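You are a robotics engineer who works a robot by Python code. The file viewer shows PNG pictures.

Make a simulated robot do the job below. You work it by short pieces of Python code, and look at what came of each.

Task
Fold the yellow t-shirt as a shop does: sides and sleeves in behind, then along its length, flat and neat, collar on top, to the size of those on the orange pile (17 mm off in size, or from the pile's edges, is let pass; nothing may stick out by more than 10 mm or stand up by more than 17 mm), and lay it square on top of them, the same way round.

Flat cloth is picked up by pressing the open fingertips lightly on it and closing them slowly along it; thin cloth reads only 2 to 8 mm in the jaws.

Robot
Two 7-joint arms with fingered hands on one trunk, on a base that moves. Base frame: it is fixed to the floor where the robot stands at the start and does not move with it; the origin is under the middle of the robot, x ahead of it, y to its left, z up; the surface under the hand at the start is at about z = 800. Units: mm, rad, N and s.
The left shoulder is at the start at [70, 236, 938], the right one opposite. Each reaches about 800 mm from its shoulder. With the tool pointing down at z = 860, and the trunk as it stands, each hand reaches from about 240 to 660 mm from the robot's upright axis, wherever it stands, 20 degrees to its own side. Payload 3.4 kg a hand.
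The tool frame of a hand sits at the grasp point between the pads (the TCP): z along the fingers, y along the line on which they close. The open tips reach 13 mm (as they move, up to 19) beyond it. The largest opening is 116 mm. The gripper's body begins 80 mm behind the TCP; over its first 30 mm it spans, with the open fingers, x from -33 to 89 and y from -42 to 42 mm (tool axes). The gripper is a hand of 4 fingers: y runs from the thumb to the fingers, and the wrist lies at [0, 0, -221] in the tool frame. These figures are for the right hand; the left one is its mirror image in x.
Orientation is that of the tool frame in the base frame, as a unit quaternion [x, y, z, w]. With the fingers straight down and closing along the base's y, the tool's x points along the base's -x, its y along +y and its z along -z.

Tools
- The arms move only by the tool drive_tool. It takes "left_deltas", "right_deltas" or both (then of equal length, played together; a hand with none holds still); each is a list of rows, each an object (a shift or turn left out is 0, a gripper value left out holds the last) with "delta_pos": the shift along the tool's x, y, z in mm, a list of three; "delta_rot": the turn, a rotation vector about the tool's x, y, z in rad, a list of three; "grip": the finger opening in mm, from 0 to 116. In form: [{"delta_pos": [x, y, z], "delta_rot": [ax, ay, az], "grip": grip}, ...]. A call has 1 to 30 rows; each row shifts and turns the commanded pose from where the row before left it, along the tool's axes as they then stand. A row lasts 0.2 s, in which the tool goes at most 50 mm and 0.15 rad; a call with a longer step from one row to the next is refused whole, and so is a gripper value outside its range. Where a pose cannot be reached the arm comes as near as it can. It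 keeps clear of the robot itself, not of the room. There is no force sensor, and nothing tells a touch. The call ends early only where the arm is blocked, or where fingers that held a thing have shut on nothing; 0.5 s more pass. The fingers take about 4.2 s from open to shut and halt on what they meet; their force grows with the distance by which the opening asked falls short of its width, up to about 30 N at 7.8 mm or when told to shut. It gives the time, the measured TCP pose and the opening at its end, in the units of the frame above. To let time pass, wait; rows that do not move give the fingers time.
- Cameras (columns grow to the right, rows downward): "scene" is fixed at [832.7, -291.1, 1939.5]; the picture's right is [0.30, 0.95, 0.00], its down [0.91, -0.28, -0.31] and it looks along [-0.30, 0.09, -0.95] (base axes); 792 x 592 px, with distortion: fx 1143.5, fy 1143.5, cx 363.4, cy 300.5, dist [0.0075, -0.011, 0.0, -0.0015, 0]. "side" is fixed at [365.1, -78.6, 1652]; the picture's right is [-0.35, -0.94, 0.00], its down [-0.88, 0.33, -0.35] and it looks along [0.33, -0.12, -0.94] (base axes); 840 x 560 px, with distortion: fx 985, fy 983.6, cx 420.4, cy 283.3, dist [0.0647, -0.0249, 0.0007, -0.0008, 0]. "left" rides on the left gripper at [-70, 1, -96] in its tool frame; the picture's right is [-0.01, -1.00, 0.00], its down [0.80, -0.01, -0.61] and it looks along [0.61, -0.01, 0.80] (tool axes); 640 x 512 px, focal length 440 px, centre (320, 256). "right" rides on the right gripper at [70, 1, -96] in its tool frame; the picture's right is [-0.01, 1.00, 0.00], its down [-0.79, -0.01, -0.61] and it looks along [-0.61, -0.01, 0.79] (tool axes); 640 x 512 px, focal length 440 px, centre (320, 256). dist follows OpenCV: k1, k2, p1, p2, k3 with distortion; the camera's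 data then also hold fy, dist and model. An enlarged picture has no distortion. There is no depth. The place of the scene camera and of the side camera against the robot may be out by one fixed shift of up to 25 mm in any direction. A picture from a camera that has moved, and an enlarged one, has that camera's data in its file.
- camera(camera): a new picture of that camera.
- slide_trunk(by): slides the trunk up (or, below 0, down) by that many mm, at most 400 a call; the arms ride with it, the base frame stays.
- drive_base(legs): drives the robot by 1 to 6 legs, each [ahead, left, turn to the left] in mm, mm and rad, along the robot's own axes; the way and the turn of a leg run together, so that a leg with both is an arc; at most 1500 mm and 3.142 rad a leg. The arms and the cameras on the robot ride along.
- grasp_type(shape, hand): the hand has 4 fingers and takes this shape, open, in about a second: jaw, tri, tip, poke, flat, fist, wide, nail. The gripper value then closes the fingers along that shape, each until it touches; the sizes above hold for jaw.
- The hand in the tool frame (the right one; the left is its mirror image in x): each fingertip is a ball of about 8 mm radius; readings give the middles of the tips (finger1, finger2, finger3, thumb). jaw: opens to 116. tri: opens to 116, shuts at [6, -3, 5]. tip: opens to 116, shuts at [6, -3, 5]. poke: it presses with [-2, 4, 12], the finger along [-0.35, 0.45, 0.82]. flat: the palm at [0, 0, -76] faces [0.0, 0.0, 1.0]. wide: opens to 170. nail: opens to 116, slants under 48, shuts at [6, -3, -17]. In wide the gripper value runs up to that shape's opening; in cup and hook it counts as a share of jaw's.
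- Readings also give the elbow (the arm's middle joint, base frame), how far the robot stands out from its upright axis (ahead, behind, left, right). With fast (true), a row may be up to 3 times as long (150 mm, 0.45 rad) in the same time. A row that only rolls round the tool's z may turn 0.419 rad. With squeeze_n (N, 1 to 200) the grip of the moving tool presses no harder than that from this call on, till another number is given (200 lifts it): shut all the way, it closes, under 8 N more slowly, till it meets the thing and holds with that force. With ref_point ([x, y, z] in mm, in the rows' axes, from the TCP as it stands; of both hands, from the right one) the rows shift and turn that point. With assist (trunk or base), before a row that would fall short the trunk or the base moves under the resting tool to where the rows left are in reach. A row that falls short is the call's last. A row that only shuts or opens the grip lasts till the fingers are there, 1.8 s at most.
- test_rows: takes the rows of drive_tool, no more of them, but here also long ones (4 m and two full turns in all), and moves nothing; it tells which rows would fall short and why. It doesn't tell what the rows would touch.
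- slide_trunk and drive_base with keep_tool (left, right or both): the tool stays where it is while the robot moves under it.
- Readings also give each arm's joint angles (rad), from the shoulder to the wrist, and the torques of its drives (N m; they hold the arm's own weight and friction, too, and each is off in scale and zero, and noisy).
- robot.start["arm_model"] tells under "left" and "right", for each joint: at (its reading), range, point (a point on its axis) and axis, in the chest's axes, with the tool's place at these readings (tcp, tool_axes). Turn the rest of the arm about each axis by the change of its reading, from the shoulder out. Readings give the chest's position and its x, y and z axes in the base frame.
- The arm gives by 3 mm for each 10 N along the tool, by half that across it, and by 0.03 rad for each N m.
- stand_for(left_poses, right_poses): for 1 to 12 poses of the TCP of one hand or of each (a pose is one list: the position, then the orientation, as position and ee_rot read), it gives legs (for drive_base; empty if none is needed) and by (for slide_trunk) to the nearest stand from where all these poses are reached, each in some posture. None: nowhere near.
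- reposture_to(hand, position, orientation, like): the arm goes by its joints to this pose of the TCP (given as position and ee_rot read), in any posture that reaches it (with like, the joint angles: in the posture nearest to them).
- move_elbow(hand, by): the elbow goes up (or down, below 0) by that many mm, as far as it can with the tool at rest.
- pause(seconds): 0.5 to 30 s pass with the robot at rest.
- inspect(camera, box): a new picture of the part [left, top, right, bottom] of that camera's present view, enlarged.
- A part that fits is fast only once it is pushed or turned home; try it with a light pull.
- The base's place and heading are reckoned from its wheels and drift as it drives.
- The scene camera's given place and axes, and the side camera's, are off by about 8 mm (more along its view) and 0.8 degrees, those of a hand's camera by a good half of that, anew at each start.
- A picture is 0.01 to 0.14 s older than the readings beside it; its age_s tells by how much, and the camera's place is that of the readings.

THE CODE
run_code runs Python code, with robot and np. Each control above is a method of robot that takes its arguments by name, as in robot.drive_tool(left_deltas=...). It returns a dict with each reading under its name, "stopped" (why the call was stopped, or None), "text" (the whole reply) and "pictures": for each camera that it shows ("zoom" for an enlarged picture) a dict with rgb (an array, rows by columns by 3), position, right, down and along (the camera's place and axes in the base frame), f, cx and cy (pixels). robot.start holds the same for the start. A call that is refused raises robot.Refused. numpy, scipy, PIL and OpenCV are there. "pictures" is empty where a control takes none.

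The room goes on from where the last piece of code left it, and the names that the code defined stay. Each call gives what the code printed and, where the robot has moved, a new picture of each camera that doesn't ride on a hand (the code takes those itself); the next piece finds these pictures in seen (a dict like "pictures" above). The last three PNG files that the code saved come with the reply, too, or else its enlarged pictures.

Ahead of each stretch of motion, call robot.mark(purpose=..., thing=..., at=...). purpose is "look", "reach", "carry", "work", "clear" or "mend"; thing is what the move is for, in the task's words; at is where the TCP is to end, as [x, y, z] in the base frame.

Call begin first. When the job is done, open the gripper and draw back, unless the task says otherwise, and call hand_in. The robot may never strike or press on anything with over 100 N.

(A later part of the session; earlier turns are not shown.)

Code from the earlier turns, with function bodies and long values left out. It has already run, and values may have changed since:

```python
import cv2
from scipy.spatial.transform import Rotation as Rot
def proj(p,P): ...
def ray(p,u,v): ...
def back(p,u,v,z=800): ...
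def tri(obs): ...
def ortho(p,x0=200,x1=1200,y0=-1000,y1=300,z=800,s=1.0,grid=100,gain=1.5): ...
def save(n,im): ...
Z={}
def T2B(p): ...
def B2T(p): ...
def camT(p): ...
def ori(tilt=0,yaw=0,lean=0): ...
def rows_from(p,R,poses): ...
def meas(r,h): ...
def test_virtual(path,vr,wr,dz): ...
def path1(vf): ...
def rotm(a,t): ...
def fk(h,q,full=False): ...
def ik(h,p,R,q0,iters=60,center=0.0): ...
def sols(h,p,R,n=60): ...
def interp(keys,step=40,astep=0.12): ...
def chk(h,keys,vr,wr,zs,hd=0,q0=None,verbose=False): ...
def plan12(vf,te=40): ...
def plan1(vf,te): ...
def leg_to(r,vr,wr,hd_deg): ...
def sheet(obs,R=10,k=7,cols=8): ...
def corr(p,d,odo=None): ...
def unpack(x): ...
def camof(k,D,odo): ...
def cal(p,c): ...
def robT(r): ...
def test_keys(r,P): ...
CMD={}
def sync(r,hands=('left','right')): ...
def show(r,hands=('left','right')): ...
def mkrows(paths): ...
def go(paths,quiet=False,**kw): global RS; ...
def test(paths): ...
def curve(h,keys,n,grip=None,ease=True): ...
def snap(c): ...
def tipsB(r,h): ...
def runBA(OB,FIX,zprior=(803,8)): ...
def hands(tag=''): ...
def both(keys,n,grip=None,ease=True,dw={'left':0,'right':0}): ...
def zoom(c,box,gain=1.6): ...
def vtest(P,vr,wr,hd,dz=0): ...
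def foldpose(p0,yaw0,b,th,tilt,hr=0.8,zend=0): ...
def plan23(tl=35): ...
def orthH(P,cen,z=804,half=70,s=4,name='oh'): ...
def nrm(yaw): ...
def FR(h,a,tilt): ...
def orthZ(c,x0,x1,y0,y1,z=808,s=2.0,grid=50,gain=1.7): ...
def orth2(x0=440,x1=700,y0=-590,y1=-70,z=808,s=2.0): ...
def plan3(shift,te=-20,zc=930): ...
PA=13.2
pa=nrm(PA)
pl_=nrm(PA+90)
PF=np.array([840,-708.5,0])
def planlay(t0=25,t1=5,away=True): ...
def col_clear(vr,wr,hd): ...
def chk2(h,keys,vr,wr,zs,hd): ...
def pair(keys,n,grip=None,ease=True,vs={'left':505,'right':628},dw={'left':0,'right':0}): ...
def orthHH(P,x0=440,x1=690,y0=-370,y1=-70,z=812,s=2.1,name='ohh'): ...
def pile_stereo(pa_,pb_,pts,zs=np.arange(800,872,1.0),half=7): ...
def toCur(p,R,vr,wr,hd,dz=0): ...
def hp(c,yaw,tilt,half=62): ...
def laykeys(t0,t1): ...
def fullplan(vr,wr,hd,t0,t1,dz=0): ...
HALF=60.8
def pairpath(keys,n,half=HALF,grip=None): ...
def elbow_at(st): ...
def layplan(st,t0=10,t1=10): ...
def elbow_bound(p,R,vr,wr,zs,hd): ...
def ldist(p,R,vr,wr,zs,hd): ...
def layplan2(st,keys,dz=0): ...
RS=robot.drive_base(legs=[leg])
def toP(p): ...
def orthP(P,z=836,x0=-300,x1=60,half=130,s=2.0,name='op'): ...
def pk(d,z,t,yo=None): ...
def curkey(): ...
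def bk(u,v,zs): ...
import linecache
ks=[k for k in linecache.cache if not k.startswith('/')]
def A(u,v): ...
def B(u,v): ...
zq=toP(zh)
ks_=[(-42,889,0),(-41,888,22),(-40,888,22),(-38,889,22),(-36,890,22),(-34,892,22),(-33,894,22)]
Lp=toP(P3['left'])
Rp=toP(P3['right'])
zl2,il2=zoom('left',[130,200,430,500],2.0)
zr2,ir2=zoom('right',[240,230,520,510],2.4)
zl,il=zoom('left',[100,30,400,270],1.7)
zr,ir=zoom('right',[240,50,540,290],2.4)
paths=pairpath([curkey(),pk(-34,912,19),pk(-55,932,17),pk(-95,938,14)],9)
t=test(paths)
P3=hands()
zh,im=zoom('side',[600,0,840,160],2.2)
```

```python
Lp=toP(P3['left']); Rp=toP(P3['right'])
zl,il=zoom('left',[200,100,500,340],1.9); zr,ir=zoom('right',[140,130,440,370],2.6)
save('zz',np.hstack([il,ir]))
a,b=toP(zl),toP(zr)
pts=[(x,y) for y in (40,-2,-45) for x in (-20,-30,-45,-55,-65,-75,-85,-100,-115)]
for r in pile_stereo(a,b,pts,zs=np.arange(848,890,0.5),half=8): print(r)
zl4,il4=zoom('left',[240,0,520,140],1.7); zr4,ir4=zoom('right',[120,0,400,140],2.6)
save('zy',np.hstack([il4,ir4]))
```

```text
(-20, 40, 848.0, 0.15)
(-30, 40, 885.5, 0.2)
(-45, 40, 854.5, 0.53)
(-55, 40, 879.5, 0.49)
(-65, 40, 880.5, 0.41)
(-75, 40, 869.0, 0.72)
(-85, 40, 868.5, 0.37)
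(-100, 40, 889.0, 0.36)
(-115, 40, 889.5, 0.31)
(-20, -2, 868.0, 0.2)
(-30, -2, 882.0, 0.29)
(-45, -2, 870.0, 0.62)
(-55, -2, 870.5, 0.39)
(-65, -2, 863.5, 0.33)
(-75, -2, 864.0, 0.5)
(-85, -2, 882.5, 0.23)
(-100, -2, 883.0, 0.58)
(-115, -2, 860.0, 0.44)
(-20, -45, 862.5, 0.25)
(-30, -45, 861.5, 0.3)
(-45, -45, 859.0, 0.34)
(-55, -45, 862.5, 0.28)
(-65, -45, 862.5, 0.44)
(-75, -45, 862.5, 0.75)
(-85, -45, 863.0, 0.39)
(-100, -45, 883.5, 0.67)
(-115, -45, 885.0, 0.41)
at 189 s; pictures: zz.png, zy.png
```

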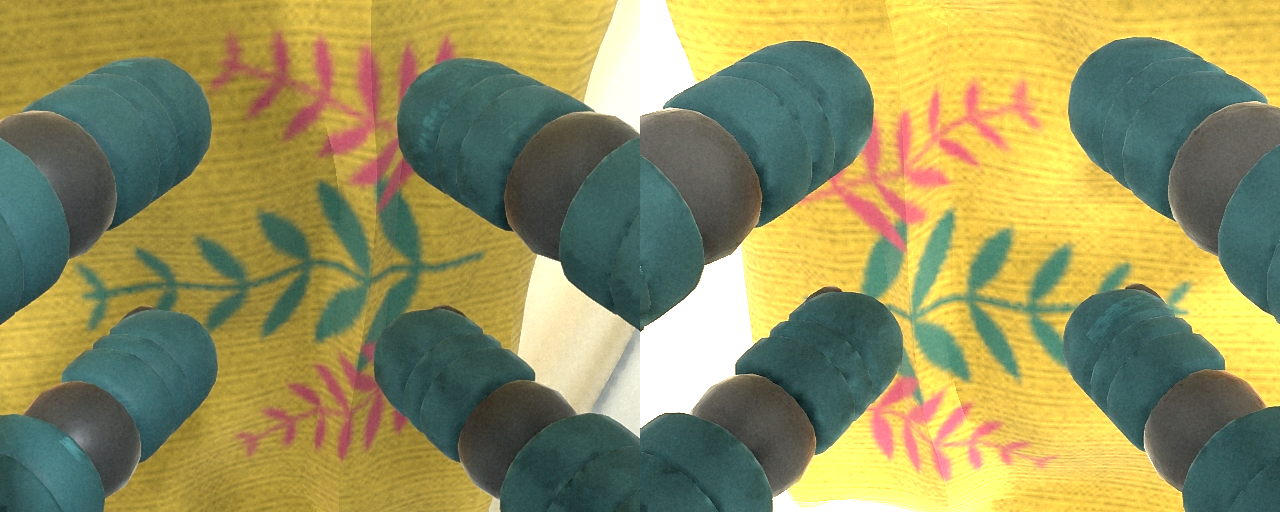

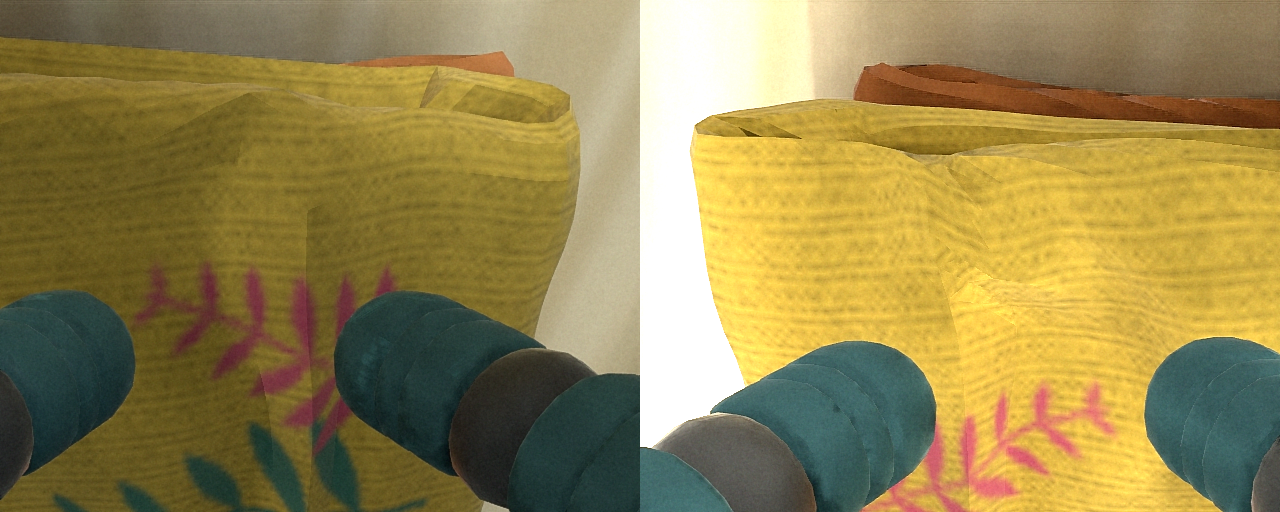

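```python
M={'node2':(367,281,273,318),'node3':(307,262,330,297),'node4':(244,286,393,308),'leaf2L':(322,181,328,378),'leaf3L':(260,211,379,378),'leaf2R':(316,340,312,210),'leaf3R':(265,334,372,229),'leaf4R':(210,329,430,244),'magL tip':(213,85,415,458),'magR tip':(237,435,400,126),
   'magL leaf':(319,38,341,463),'magR leaf':(345,459,297,92)}
for k,(u1,v1,u2,v2) in M.items():
    p,e=tri([(a,u1,v1),(b,u2,v2)]); print(k,p.round(1),round(e[0],1))
print('far-left corner',tri([(Lp,490,45),(Rp,194,366)]))
print('far-right corner',tri([(Lp,420,357),(Rp,144,58)]))
# dense sweep with finger masks
def dense(pa_,pb_,x0=-215,x1=0,y0=-105,y1=95,zs=np.arange(846,892,1.0),s=2):
    X,Y=np.meshgrid(np.arange(x1,x0,-1/s),np.arange(y1,y0,-1/s),indexing='ij'); C=[]
    G=[]
    for p in (pa_,pb_):
        rgb=p['rgb'].astype(np.float32); g=np.log(rgb.sum(2)+10); m=((rgb[...,0]>rgb[...,2]*1.25)|(rgb[...,1]>rgb[...,2]*1.12)&(rgb[...,0]>0.55*rgb[...,1])).astype(np.float32); G.append((g,m))
    for z in zs:
        Q=np.stack([X,Y,np.full_like(X,z)],-1); ab=[]; mm=1
        for p,(g,m) in zip((pa_,pb_),G):
            uv=np.nan_to_num(proj(p,Q),nan=-10).astype(np.float32); im=cv2.remap(g,uv[...,0],uv[...,1],cv2.INTER_LINEAR); mm=mm*cv2.remap(m,uv[...,0],uv[...,1],cv2.INTER_LINEAR)
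            ab.append(cv2.GaussianBlur(im,(0,0),1.2)-cv2.GaussianBlur(im,(0,0),4))
        mm=cv2.erode(mm,np.ones((11,11))); B=lambda v: cv2.GaussianBlur(v*mm,(0,0),10)
        C.append(B(ab[0]*ab[1])/np.sqrt(B(ab[0]**2)*B(ab[1]**2)+1e-12)*(B(np.ones_like(mm))>0.35))
    C=np.array(C); return X,Y,zs[C.argmax(0)],C.max(0)
X,Y,Zm,Cm=dense(Lp,Rp)
np.set_printoptions(linewidth=200)
print('   y',Y[0,10::30].round(0))
for i in range(10,X.shape[0],20): print(int(X[i,0]),[int(z) if c>0.45 else 0 for z,c in zip(Zm[i,10::30],Cm[i,10::30])])
```

```text
node2 [-57.9  -0.8 873.1] 0.5
node3 [-68.6  -0.7 862.7] 0.5
node4 [-84.4  -2.8 865.6] 0.2
leaf2L [-68.1  22.2 867.3] 0.2
leaf3L [-81.7  17.7 868.7] 0.2
leaf2R [-65.  -24.6 861.5] 0.4
leaf3R [-78.2 -20.9 860.7] 0.0
leaf4R [-91.3 -18.  859.4] 0.0
magL tip [-91.   45.6 867.9] 0.2
magR tip [-85.5 -49.8 863.5] 0.3
magL leaf [-70.6  52.9 868.2] 0.2
magR leaf [-62.2 -57.6 869.8] 3.5
far-left corner (array([-10.227,  77.546, 874.79 ]), [7.105170560085473, 7.105170560085592])
far-right corner (array([ -17.756, -101.896,  873.468]), [0.30934172946805066, 0.30934172946809313])
   y [ 90.  75.  60.  45.  30.  15.   0. -15. -30. -45. -60. -75. -90.]
-5 [0, 0, 0, 0, 0, 0, 0, 0, 0, 0, 0, 0, 0]
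-15 [0, 0, 0, 0, 0, 0, 0, 0, 0, 0, 0, 0, 869]
-25 [0, 0, 0, 0, 0, 0, 0, 0, 0, 0, 0, 0, 0]
-35 [862, 0, 0, 0, 0, 0, 0, 0, 0, 0, 0, 0, 0]
-45 [862, 0, 0, 0, 0, 0, 0, 0, 0, 0, 0, 0, 0]
-55 [0, 0, 0, 0, 0, 0, 0, 869, 860, 0, 0, 0, 0]
-65 [860, 0, 0, 0, 0, 872, 891, 0, 0, 0, 0, 0, 0]
-75 [860, 0, 0, 869, 0, 868, 0, 860, 0, 0, 0, 0, 0]
-85 [860, 0, 0, 0, 0, 869, 865, 860, 0, 0, 0, 0, 0]
-95 [860, 0, 0, 0, 0, 0, 0, 0, 0, 0, 0, 0, 0]
-105 [0, 0, 0, 0, 0, 0, 0, 0, 0, 0, 0, 0, 0]
-115 [862, 0, 0, 0, 0, 0, 0, 0, 0, 0, 0, 0, 0]
-125 [862, 0, 0, 0, 0, 0, 0, 0, 0, 0, 0, 0, 0]
-135 [862, 0, 0, 0, 0, 0, 0, 0, 0, 0, 0, 890, 0]
-145 [0, 0, 0, 0, 0, 0, 0, 0, 0, 0, 0, 890, 0]
-155 [0, 0, 0, 0, 0, 0, 0, 0, 0, 0, 0, 0, 0]
-165 [0, 0, 0, 0, 0, 0, 0, 0, 0, 0, 0, 0, 0]
-175 [0, 0, 0, 0, 0, 0, 0, 0, 0, 0, 0, 0, 0]
-185 [0, 0, 0, 0, 0, 0, 0, 0, 0, 0, 0, 0, 0]
-195 [0, 0, 0, 0, 0, 0, 0, 0, 0, 0, 0, 0, 0]
-205 [0, 0, 0, 0, 0, 0, 0, 0, 0, 0, 0, 0, 0]
at 189 s; pictures: none, as the robot has not moved
```

```python
def yel(p):
    r=p['rgb'].astype(float); R,G,B=r[...,0],r[...,1],r[...,2]
    return (B<0.5*G)&(G>0.72*R)&(G<1.05*R)
for nm,p in (('left',Lp),('right',Rp)):
    m=cv2.morphologyEx(yel(p).astype(np.uint8),cv2.MORPH_OPEN,np.ones((2,5),np.uint8)); out=[]
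    for u in range(4,640,30):
        v=np.where(m[:130,u])[0]
        if len(v): out.append((u,int(v[0]),back(p,u,v[0]-0.5,848).round(0)[:2].tolist()))
    print(nm,p['position'].round(0),out)
def moved(p,h,key):
    """the hand camera as it stood at another commanded pose"""
    p1,R1=hp(*key,HALF)[h]; p0,R0=CMD[h]; Q=R1@R0.T; q=dict(p)
    q['position']=p1+Q@(np.array(p['position'])-p0)
    for k in ('right','down','along'): q[k]=Q@np.array(p[k])
    return toP(q)
Lo=moved(P3['left'],'left',pk(-162,988,11,-12)); Ro=moved(P3['right'],'right',pk(-162,988,11,-12))
print('pile left top',[back(Lo,u,v,836).round(0)[:2].tolist() for u,v in ((547,10),(400,9),(230,4))])
print('pile right top',[back(Ro,u,v,834).round(0)[:2].tolist() for u,v in ((97,35),(260,37),(420,36))])
print('pile right mid',[back(Ro,u,v,820).round(0)[:2].tolist() for u,v in ((115,33),(260,33))],'low',[back(Ro,u,v,808).round(0)[:2].tolist() for u,v in ((127,7),(260,12),(460,24))])
save('op0',np.hstack([ortho(toP(cal(Z['pile2'],'right')),x0=-260,x1=40,y0=-130,y1=130,z=836,s=2.3,grid=20,gain=1.8),ortho(toP(zh),x0=-260,x1=40,y0=-130,y1=130,z=840,s=2.3,grid=20,gain=2.2)]))
zl4,il4=zoom('left',[0,0,280,140],1.7); zr4,ir4=zoom('right',[360,0,640,140],2.6)
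save('zy',np.hstack([il4,ir4]))
```

```text
left [-126.  115. 1033.] [(4, 0, [-184.0, 94.0]), (34, 0, [-176.0, 94.0]), (64, 0, [-167.0, 94.0]), (94, 9, [-158.0, 91.0]), (124, 11, [-149.0, 90.0]), (154, 16, [-139.0, 88.0]), (184, 15, [-129.0, 88.0]), (214, 16, [-118.0, 88.0]), (244, 19, [-107.0, 86.0]), (274, 21, [-96.0, 85.0]), (304, 23, [-84.0, 84.0]), (334, 26, [-72.0, 83.0]), (364, 28, [-60.0, 82.0]), (394, 30, [-47.0, 81.0]), (424, 30, [-33.0, 80.0]), (454, 39, [-19.0, 76.0]), (484, 41, [-4.0, 75.0])]
right [-123. -145. 1026.] [(154, 51, [-6.0, -98.0]), (184, 50, [-20.0, -99.0]), (214, 47, [-34.0, -101.0]), (244, 49, [-47.0, -101.0]), (274, 51, [-60.0, -101.0]), (304, 53, [-72.0, -101.0]), (334, 55, [-84.0, -100.0]), (364, 58, [-96.0, -100.0]), (394, 58, [-107.0, -101.0]), (424, 58, [-118.0, -101.0]), (454, 57, [-129.0, -102.0]), (484, 59, [-139.0, -102.0]), (514, 62, [-150.0, -102.0]), (544, 61, [-160.0, -103.0]), (574, 60, [-169.0, -103.0]), (604, 61, [-179.0, -104.0]), (634, 63, [-188.0, -103.0])]
pile left top [[-8.0, 78.0], [-95.0, 80.0], [-182.0, 83.0]]
pile right top [[-9.0, -89.0], [-106.0, -91.0], [-188.0, -95.0]]
pile right mid [[-12.0, -87.0], [-101.0, -90.0]] low [[-16.0, -99.0], [-98.0, -99.0], [-209.0, -96.0]]
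at 189 s; pictures: op0.png, zy.png
```

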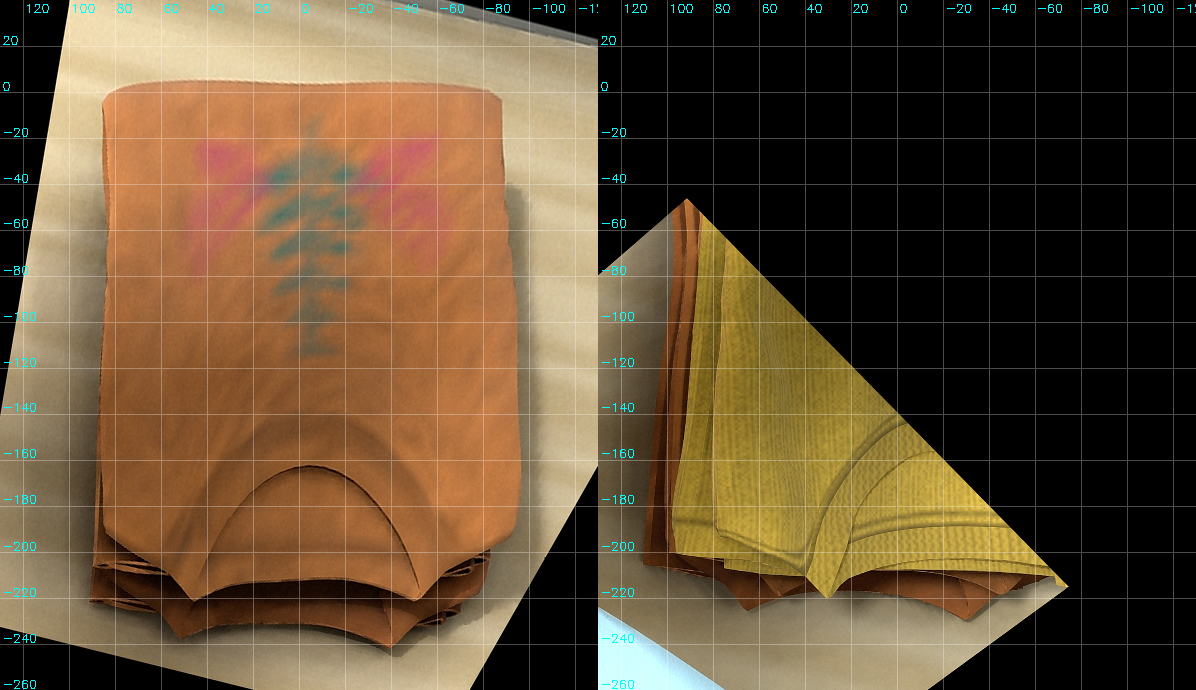

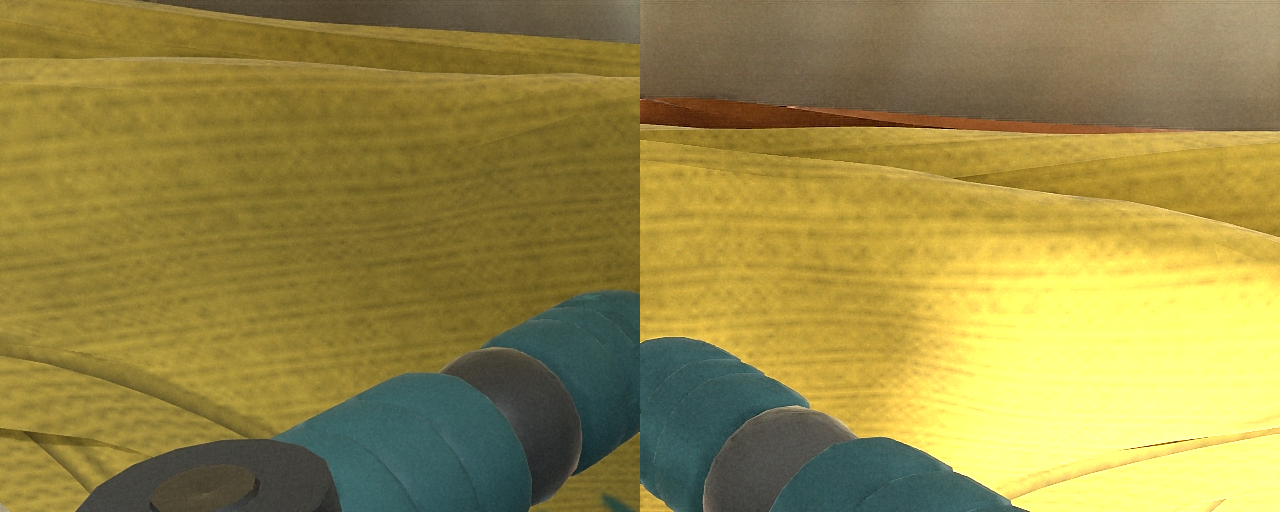

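```python
zk,ik=zoom('side',[680,40,800,120],2.4); save('zk',ik)
zk2,ik2=zoom('side',[740,0,840,80],2.4); save('zk2',ik2)
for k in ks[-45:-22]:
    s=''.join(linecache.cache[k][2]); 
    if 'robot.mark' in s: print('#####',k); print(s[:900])
```

```text
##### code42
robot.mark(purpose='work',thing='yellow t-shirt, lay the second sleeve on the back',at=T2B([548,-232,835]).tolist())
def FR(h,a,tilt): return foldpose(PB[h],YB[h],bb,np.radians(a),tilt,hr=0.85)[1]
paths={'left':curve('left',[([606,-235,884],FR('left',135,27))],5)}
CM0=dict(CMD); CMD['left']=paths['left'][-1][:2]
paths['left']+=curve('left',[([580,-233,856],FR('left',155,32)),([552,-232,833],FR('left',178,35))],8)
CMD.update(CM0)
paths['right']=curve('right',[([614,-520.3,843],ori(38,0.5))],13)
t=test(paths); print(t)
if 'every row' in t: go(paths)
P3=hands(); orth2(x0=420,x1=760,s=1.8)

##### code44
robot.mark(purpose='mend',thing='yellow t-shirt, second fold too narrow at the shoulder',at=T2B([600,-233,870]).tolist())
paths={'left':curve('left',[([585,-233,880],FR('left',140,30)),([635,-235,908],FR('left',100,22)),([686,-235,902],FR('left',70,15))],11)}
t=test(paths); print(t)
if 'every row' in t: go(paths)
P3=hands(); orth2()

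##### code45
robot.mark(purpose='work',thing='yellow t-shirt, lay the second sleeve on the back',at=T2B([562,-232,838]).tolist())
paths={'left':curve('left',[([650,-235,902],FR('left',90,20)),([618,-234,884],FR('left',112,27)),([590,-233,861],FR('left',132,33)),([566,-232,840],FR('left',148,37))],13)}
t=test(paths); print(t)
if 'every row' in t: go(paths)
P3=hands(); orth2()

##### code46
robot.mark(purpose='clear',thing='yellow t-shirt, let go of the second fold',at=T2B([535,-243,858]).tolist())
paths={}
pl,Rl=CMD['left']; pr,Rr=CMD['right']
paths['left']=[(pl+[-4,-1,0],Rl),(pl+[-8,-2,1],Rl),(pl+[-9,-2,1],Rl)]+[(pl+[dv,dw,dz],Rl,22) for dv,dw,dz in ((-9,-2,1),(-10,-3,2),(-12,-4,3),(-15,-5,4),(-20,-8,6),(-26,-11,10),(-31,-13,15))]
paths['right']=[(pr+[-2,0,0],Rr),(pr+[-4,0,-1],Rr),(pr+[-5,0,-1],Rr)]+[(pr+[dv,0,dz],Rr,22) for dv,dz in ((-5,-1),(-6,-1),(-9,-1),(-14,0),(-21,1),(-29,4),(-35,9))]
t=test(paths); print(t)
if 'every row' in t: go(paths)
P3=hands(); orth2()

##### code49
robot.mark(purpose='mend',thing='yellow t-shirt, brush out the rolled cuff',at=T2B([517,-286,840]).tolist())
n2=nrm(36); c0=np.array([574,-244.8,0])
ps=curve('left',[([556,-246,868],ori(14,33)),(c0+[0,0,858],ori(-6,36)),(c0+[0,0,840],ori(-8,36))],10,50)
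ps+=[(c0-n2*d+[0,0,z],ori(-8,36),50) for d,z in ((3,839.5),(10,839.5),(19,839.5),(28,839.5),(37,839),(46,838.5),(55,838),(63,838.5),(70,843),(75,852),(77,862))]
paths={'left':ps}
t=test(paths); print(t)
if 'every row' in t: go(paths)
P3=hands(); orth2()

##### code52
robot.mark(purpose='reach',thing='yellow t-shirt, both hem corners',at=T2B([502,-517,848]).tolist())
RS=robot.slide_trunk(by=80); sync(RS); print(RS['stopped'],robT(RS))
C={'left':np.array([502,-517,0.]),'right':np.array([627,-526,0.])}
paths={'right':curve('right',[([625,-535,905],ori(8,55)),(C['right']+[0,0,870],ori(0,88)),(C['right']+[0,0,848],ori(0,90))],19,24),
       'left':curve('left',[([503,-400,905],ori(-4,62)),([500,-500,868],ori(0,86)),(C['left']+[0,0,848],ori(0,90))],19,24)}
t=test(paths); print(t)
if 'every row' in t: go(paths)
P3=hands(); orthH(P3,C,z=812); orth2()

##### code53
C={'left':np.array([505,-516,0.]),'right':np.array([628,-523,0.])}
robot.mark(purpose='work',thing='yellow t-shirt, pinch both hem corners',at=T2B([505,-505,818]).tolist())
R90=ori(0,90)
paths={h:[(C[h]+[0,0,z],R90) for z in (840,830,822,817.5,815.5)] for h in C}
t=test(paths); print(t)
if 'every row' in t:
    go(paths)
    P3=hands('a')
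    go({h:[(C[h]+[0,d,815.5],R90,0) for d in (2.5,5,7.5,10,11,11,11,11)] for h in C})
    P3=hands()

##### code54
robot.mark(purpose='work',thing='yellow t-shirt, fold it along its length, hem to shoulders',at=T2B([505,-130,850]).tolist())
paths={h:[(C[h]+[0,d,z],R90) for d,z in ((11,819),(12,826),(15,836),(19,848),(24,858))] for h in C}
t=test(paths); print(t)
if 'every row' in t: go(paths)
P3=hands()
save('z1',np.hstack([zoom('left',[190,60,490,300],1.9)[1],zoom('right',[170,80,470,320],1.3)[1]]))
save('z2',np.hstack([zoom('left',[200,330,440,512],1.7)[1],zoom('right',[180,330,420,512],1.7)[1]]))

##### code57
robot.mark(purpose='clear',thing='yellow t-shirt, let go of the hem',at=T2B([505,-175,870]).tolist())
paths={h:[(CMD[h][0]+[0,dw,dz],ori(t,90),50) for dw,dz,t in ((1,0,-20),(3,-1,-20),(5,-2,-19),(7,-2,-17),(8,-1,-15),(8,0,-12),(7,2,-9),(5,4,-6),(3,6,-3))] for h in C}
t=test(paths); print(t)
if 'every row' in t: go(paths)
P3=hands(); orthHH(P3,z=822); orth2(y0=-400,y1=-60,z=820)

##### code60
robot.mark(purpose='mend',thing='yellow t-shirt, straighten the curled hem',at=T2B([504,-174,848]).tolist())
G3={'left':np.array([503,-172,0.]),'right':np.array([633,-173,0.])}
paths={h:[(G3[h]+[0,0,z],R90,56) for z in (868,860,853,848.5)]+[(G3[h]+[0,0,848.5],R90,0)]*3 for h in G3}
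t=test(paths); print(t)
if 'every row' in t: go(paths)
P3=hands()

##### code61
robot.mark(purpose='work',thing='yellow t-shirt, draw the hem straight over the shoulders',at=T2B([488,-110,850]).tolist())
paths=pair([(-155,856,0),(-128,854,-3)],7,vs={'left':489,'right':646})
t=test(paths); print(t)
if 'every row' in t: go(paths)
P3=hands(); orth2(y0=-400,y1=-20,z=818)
at 189 s; pictures: zk.png, zk2.png
```

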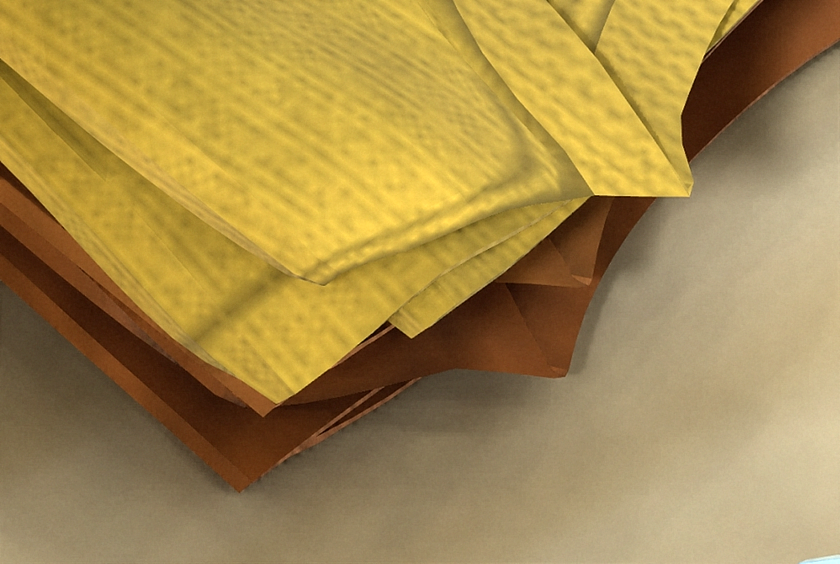

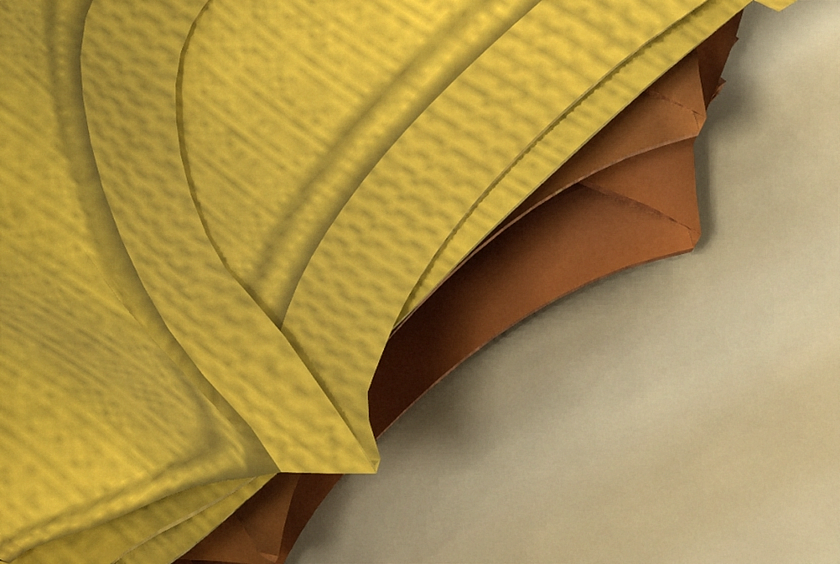

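```python
def PT(x,y,z): return PF+pa*x+pl_*y+np.array([0,0,z])
def tuck(x,y,z,tilt=4.5,lean=-30):
    """left hand: the middle between its two inner fingertips at this place of the pile frame"""
    R=ori(tilt,PA,lean); return (PT(x,y,z)-R@[19,0,5],R)
print(PA,tuck(-173,118,846)[1].round(2))
robot.mark(purpose='reach',thing='yellow t-shirt, the hem corner that sticks out at the left side',at=T2B(tuck(-173,118,846)[0]).tolist())
paths={'left':curve('left',[tuck(-140,92,915,10,-12),tuck(-168,122,872,6,-26),tuck(-173,120,848)],12,30)}
t=test(paths); print(t)
if 'every row' in t: go(paths)
P3=hands(); zh,im=zoom('side',[600,0,840,160],2.2); save('zb',im)
```

```text
13.2 [[ 0.16 -0.97  0.18]
 [-0.85 -0.23 -0.47]
 [ 0.5  -0.08 -0.86]]
every row is in reach
left t 191.9 pos [ 640.3 -610.7  842.4] err [ 0.1  1.9 -0.4] rot [ 0.003  0.003 -0.001] gap 30.1
    tips [[-19.1, 23.3, 4.2], [18.8, 22.9, 4.8], [19.3, -23.1, 5.5], [-17.0, -22.5, 5.1]] q [1.3, 0.33, -2.0, 1.85, -2.55, 0.94, 2.68] tq [10.8, -0.82, 5.65, 2.2, -0.51, -0.05, 0.03]
at 192 s; pictures: scene, side, hands.png, zb.png
```

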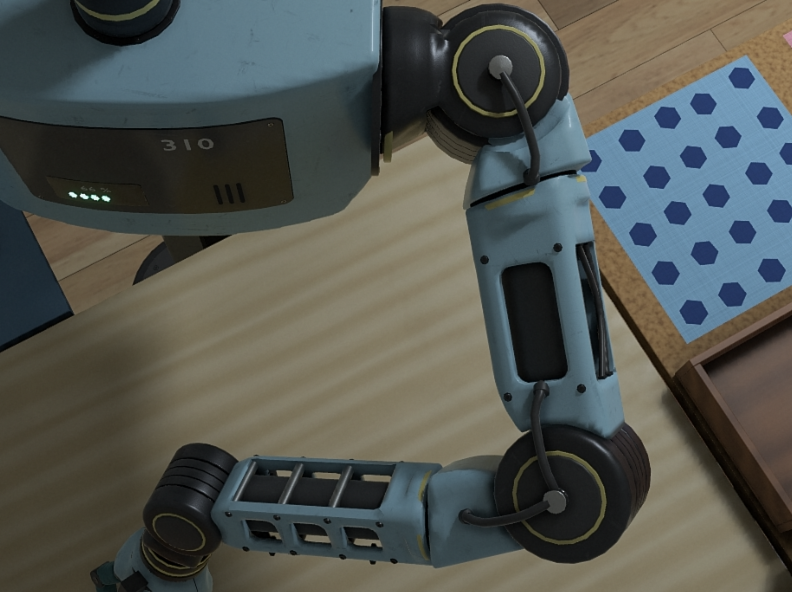

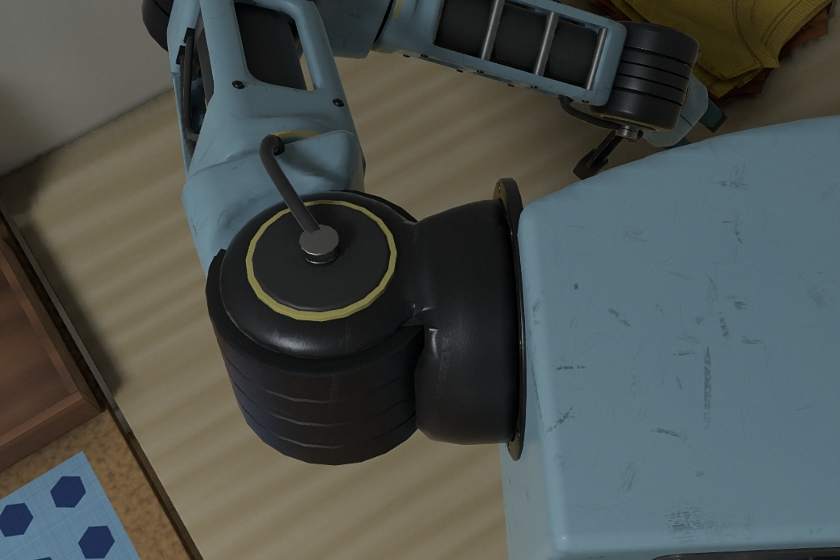

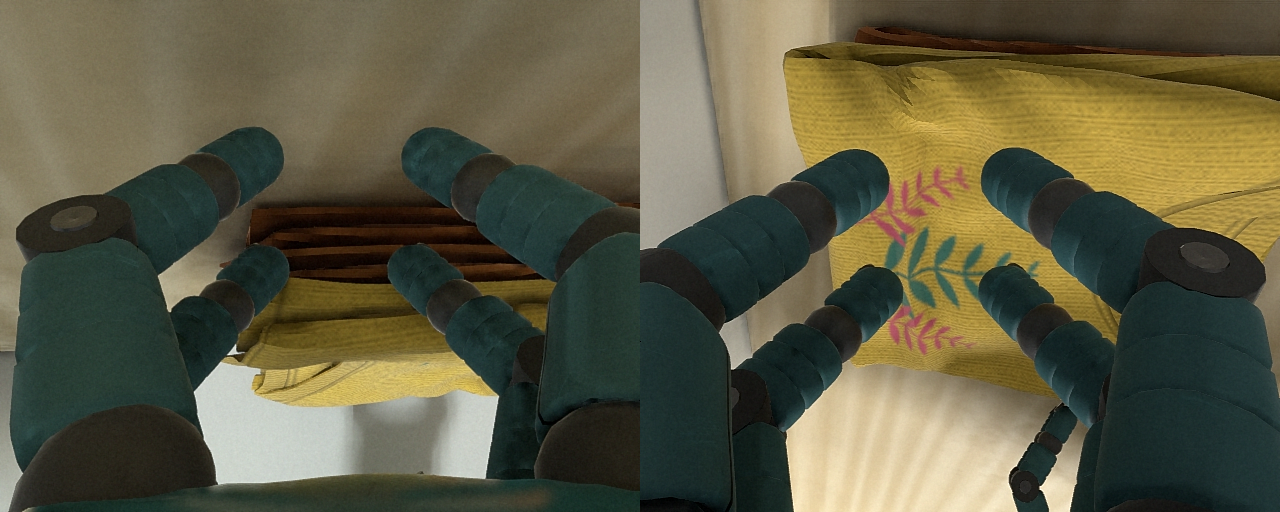

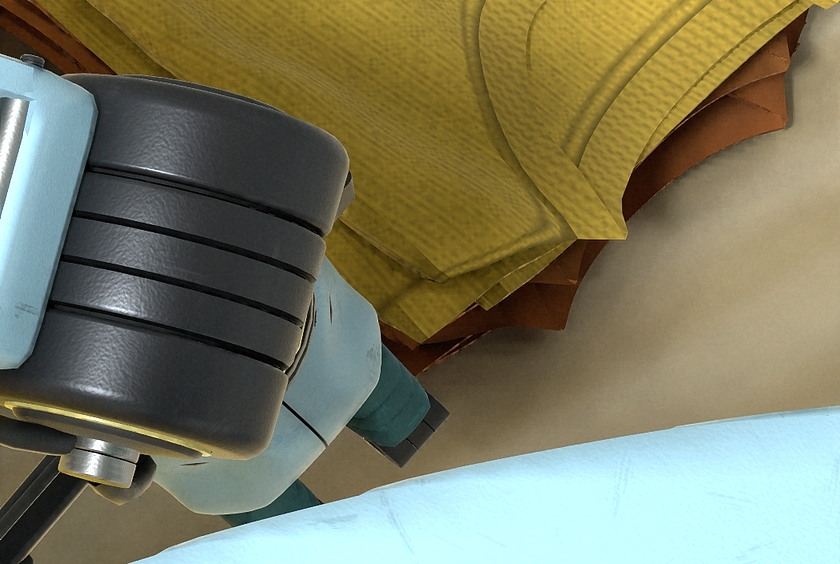

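```python
def sideview(p,y,x0=-250,x1=-90,z0=795,z1=885,s=7,gain=2.4,grid=10):
    X,Zz=np.meshgrid(np.arange(x1,x0,-1/s),np.arange(z1,z0,-1/s))
    uv=np.nan_to_num(proj(p,np.stack([X,np.full_like(X,y),Zz],-1)),nan=-10).astype(np.float32)
    im=np.clip(cv2.remap(p['rgb'],uv[...,0],uv[...,1],cv2.INTER_CUBIC)*float(gain),0,255).astype(np.uint8); ov=im.copy()
    for x in np.arange(x0,x1,grid): cv2.line(ov,(int((x1-x)*s),0),(int((x1-x)*s),im.shape[0]),(255,255,255),1)
    for z in np.arange(np.ceil(z0/grid)*grid,z1,grid): cv2.line(ov,(0,int((z1-z)*s)),(im.shape[1],int((z1-z)*s)),(255,255,255),1)
    im=cv2.addWeighted(im,0.8,ov,0.2,0)
    for x in np.arange(x0,x1,grid): cv2.putText(im,str(int(x)),(int((x1-x)*s)+2,12),0,0.4,(0,255,255),1)
    for z in np.arange(np.ceil(z0/grid)*grid,z1,grid): cv2.putText(im,str(int(z)),(2,int((z1-z)*s)-2),0,0.4,(0,255,255),1)
    return im
zl5,_=zoom('left',[200,170,560,430],2.0); q=toP(zl5); print(q['position'])
save('sv',sideview(q,85))
```

```text
[-182.943  248.454  894.819]
at 192 s; pictures: sv.png
```

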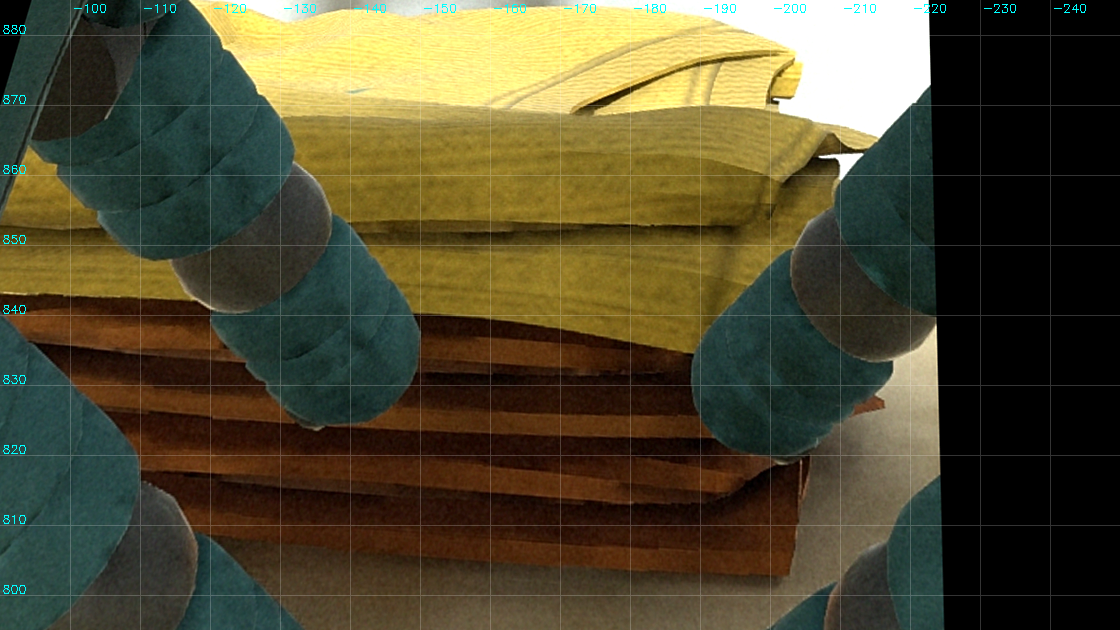

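```python
robot.mark(purpose='work',thing='yellow t-shirt, tuck in the hem corner at the left side',at=T2B(tuck(-173,82,848)[0]).tolist())
paths={'left':[tuck(-173,y,z)+(30,) for y,z in ((116,846),(110,844.5),(104,844.5),(98,845),(92,846),(87,847),(83,847.5))]}
t=test(paths); print(t)
if 'every row' in t: go(paths)
P3=hands(); zh,im=zoom('side',[680,20,840,126],2.2); save('zb',im)
zl5,_=zoom('left',[140,110,560,430],2.0); q=toP(zl5); save('sv',sideview(q,80))
```

```text
every row is in reach
left t 194.2 pos [ 649.  -647.3  842. ] err [ 0.3  1.3 -0.3] rot [ 0.001  0.001 -0.001] gap 30.1
    tips [[-19.1, 23.3, 4.2], [18.8, 22.9, 4.8], [19.3, -23.1, 5.5], [-17.0, -22.5, 5.1]] q [1.28, 0.23, -1.96, 1.7, -2.47, 0.91, 2.61] tq [11.61, -1.49, 6.29, 0.95, -0.58, -0.14, -0.05]
at 194 s; pictures: scene, side, hands.png, zb.png, sv.png
```

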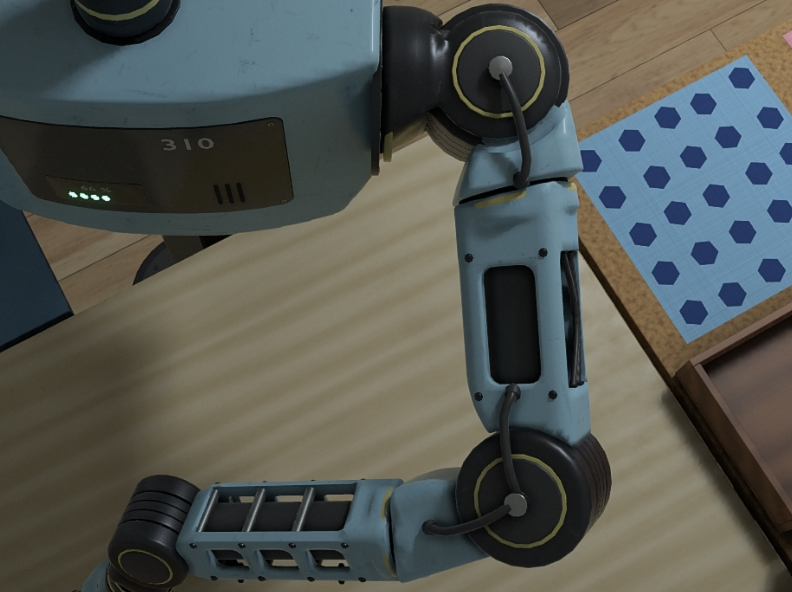

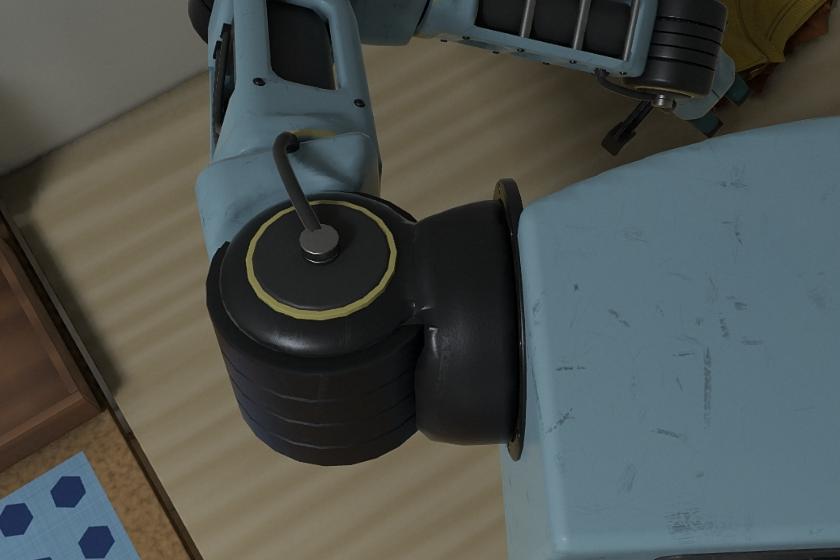

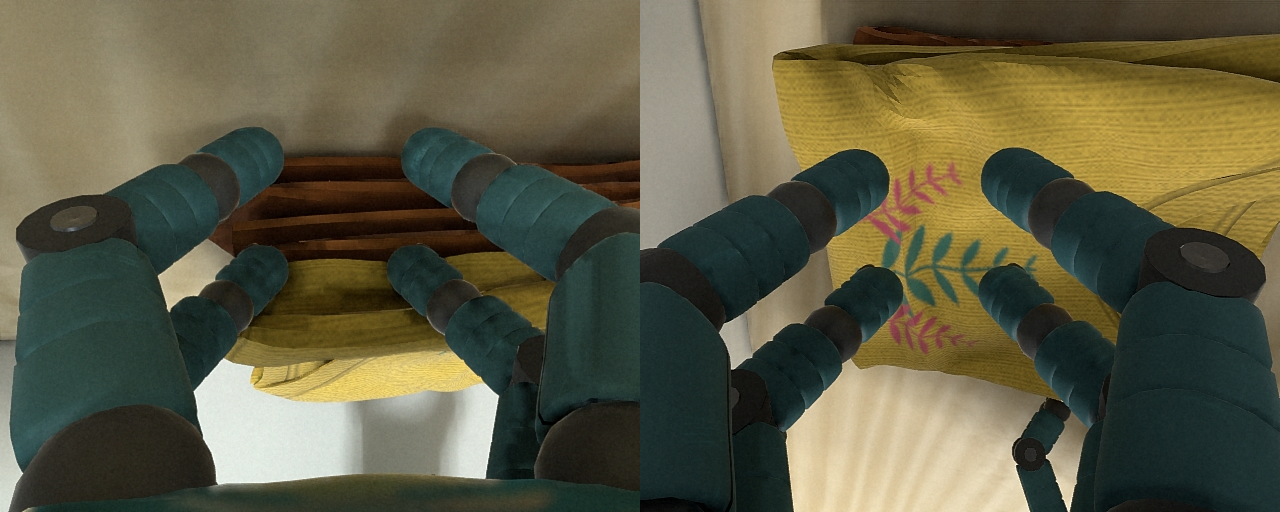

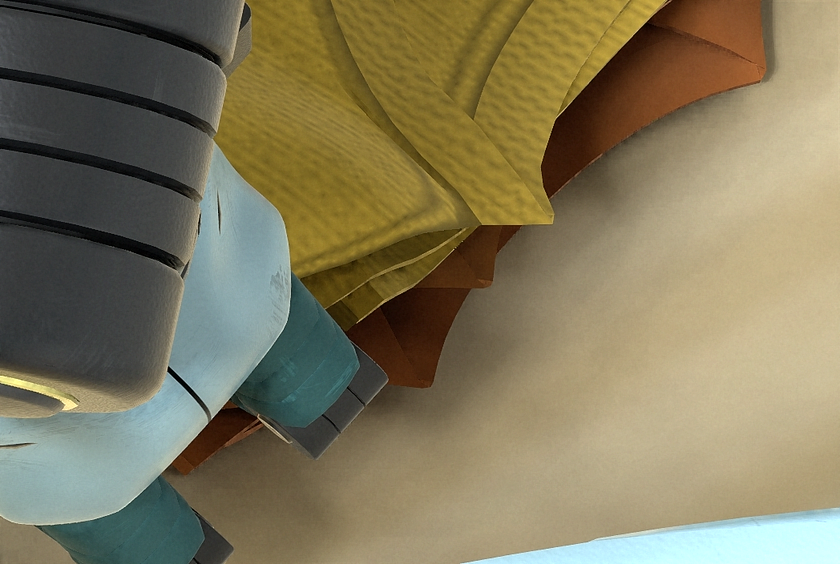

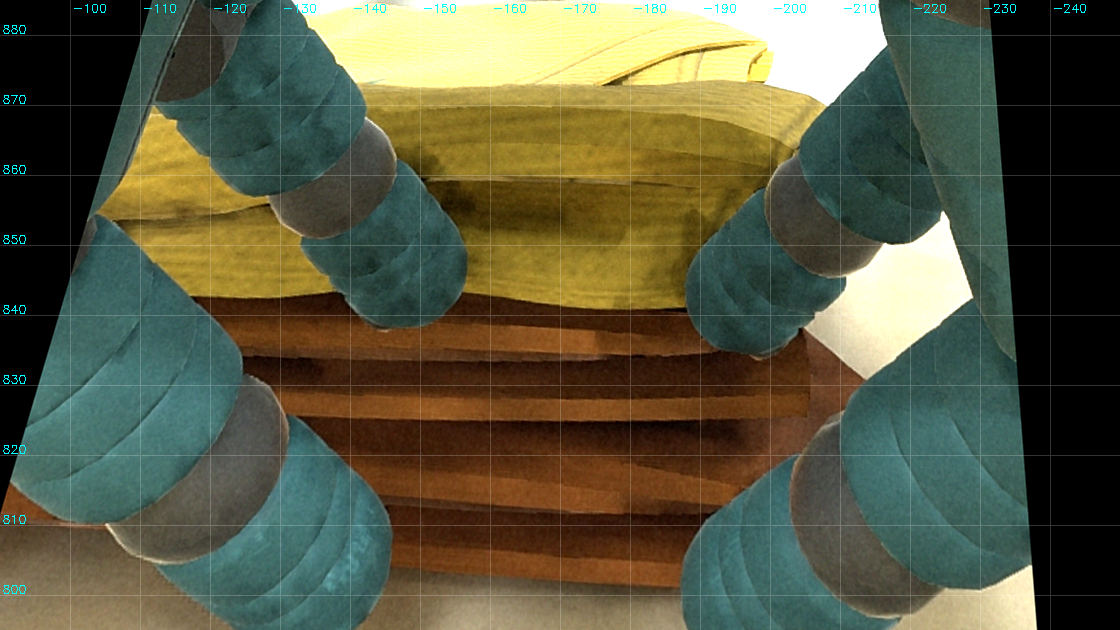

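```python
def edge(p,z=848,rows=130,step=40):
    m=cv2.morphologyEx(yel(p).astype(np.uint8),cv2.MORPH_OPEN,np.ones((2,5),np.uint8)); out=[]
    for u in range(4,640,step):
        v=np.where(m[:rows,u])[0]
        if len(v): out.append(back(p,u,v[0]-0.5,z).round(0)[:2].astype(int).tolist())
    return out
Rp=toP(P3['right']); Lp=toP(P3['left']); print(edge(Rp,step=35))
print('table edge',[back(P3['left'],u,v,800).round(0) for u,v in ((5,340),(225,341))])
def rsq(x,y,z,G=116,lean=15,tilt=4):
    """right hand, camera toward the robot: the middle between its two outer fingertips at this place of the pile frame"""
    R=(Rot.from_euler('z',PA,degrees=True)*Rot.from_euler('y',-tilt,degrees=True)*Rot.from_euler('x',lean,degrees=True)*Rot.from_euler('z',-90,degrees=True)).as_matrix()@ori(0,0)
    s=1 if (R[:,1]@pl_)<0 else -1
    return (PT(x,y,z)-R@[0,s*(G/2+8),5],R)
p,R=rsq(-176,-128,850); print(p,R.round(2))
def inP(p): return np.array([(p-PF)@pa,(p-PF)@pl_,p[2]])
for nm,q in dict(wrist=[0,0,-221],cam=[70,0,-96],t1=[19,66,5],t2=[-19,66,5],t3=[19,-66,5],t4=[-19,-66,5],k1=[33,74,-30],k2=[33,-74,-30]).items(): print(nm,inP(p+R@q).round(0),(p+R@q).round(0))
v0,w0,_,h0=robT(RS); print(elbow_bound(p,R,v0,w0,1247,h0))
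CMD_=dict(CMD)
paths={'right':curve('right',[(PT(-140,-66,935),ori(9,PA-50)),(rsq(-174,-128,885)[0],R),rsq(-176,-130,852)],18,116)}
print(test(paths))
print([round(elbow_bound(q[0],q[1],v0,w0,1247,h0)[0]) for q in paths['right']])
print([round(min((q[0]+q[1]@np.array(c))[1] for c in ([89,15,-96],[89,-15,-96],[33,74,-30],[-33,74,-30],[33,-74,-30],[-33,-74,-30]))) for q in paths['right']])
```

```text
[[0, -96], [-17, -98], [-33, -100], [-49, -101], [-64, -102], [-78, -102], [-92, -102], [-105, -104], [-118, -105], [-130, -106], [-142, -106], [-153, -108], [-164, -108], [-175, -109], [-185, -110]]
table edge [array([ 457., -948.,  800.]), array([ 632., -974.,  800.])]
[ 682.129 -812.85   871.858] [[-0.97 -0.24  0.01]
 [-0.23  0.94  0.27]
 [-0.07  0.26 -0.96]]
wrist [-192. -123. 1085.] [ 681. -872. 1085.]
cam [-254.  -90.  959.] [ 614. -854.  959.]
t1 [-197.   -0.  883.] [ 648. -754.  883.]
t2 [-159.   -0.  885.] [ 685. -745.  885.]
t3 [-195. -128.  849.] [ 679. -878.  849.]
t4 [-157. -128.  851.] [ 716. -869.  851.]
k1 [-214.   -2.  918.] [ 632. -759.  918.]
k2 [-211. -145.  879.] [ 668. -898.  879.]
(np.float64(-819.9237939302907), np.float64(536.850518416139))
every row is in reach
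[-816, -818, -820, -822, -823, -825, -826, -827, -827, -828, -828, -829, -829, -829, -828, -827, -824, -820]
[-896, -895, -893, -892, -891, -889, -886, -881, -876, -880, -886, -891, -894, -896, -897, -897, -898, -900]
at 194 s; pictures: scene, side
```

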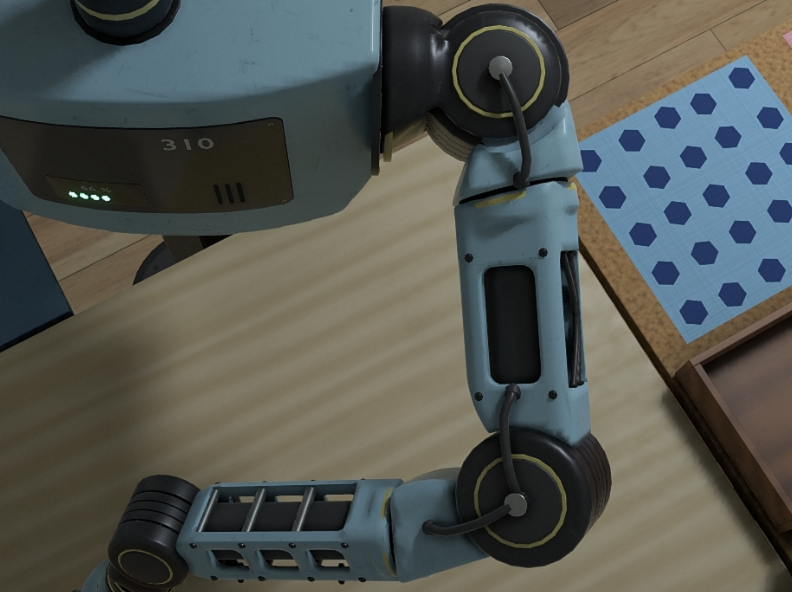

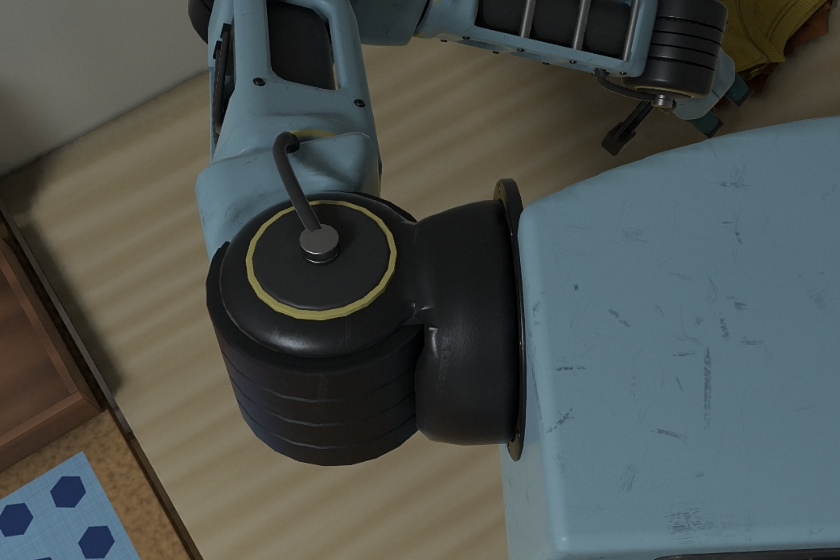

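```python
robot.mark(purpose='reach',thing='yellow t-shirt, the right side edge at the hem, to square it against the left hand',at=T2B(rsq(-176,-130,852)[0]).tolist())
go(paths)
print(B2T(RS['right_elbow']))
P3=hands()
save('op',ortho(toP(P3['right']),x0=-260,x1=40,y0=-140,y1=130,z=852,s=2.6,grid=20,gain=1.7))
```

```text
right t 198.5 pos [ 683.  -814.4  873.8] err [ 0.4  0.4 -0.1] rot [ 0.    -0.003  0.004] gap 115.8
    tips [[19.4, 65.5, 5.4], [-19.0, 66.1, 4.2], [-18.5, -65.8, 4.8], [19.1, -65.9, 5.7]] q [1.52, 0.52, -2.08, 1.03, -1.01, 1.12, 1.12] tq [12.99, 0.03, 4.46, -1.34, 0.04, -0.12, 0.12]
[ 407.655 -824.775 1222.   ]
at 198 s; pictures: scene, side, hands.png, op.png
```

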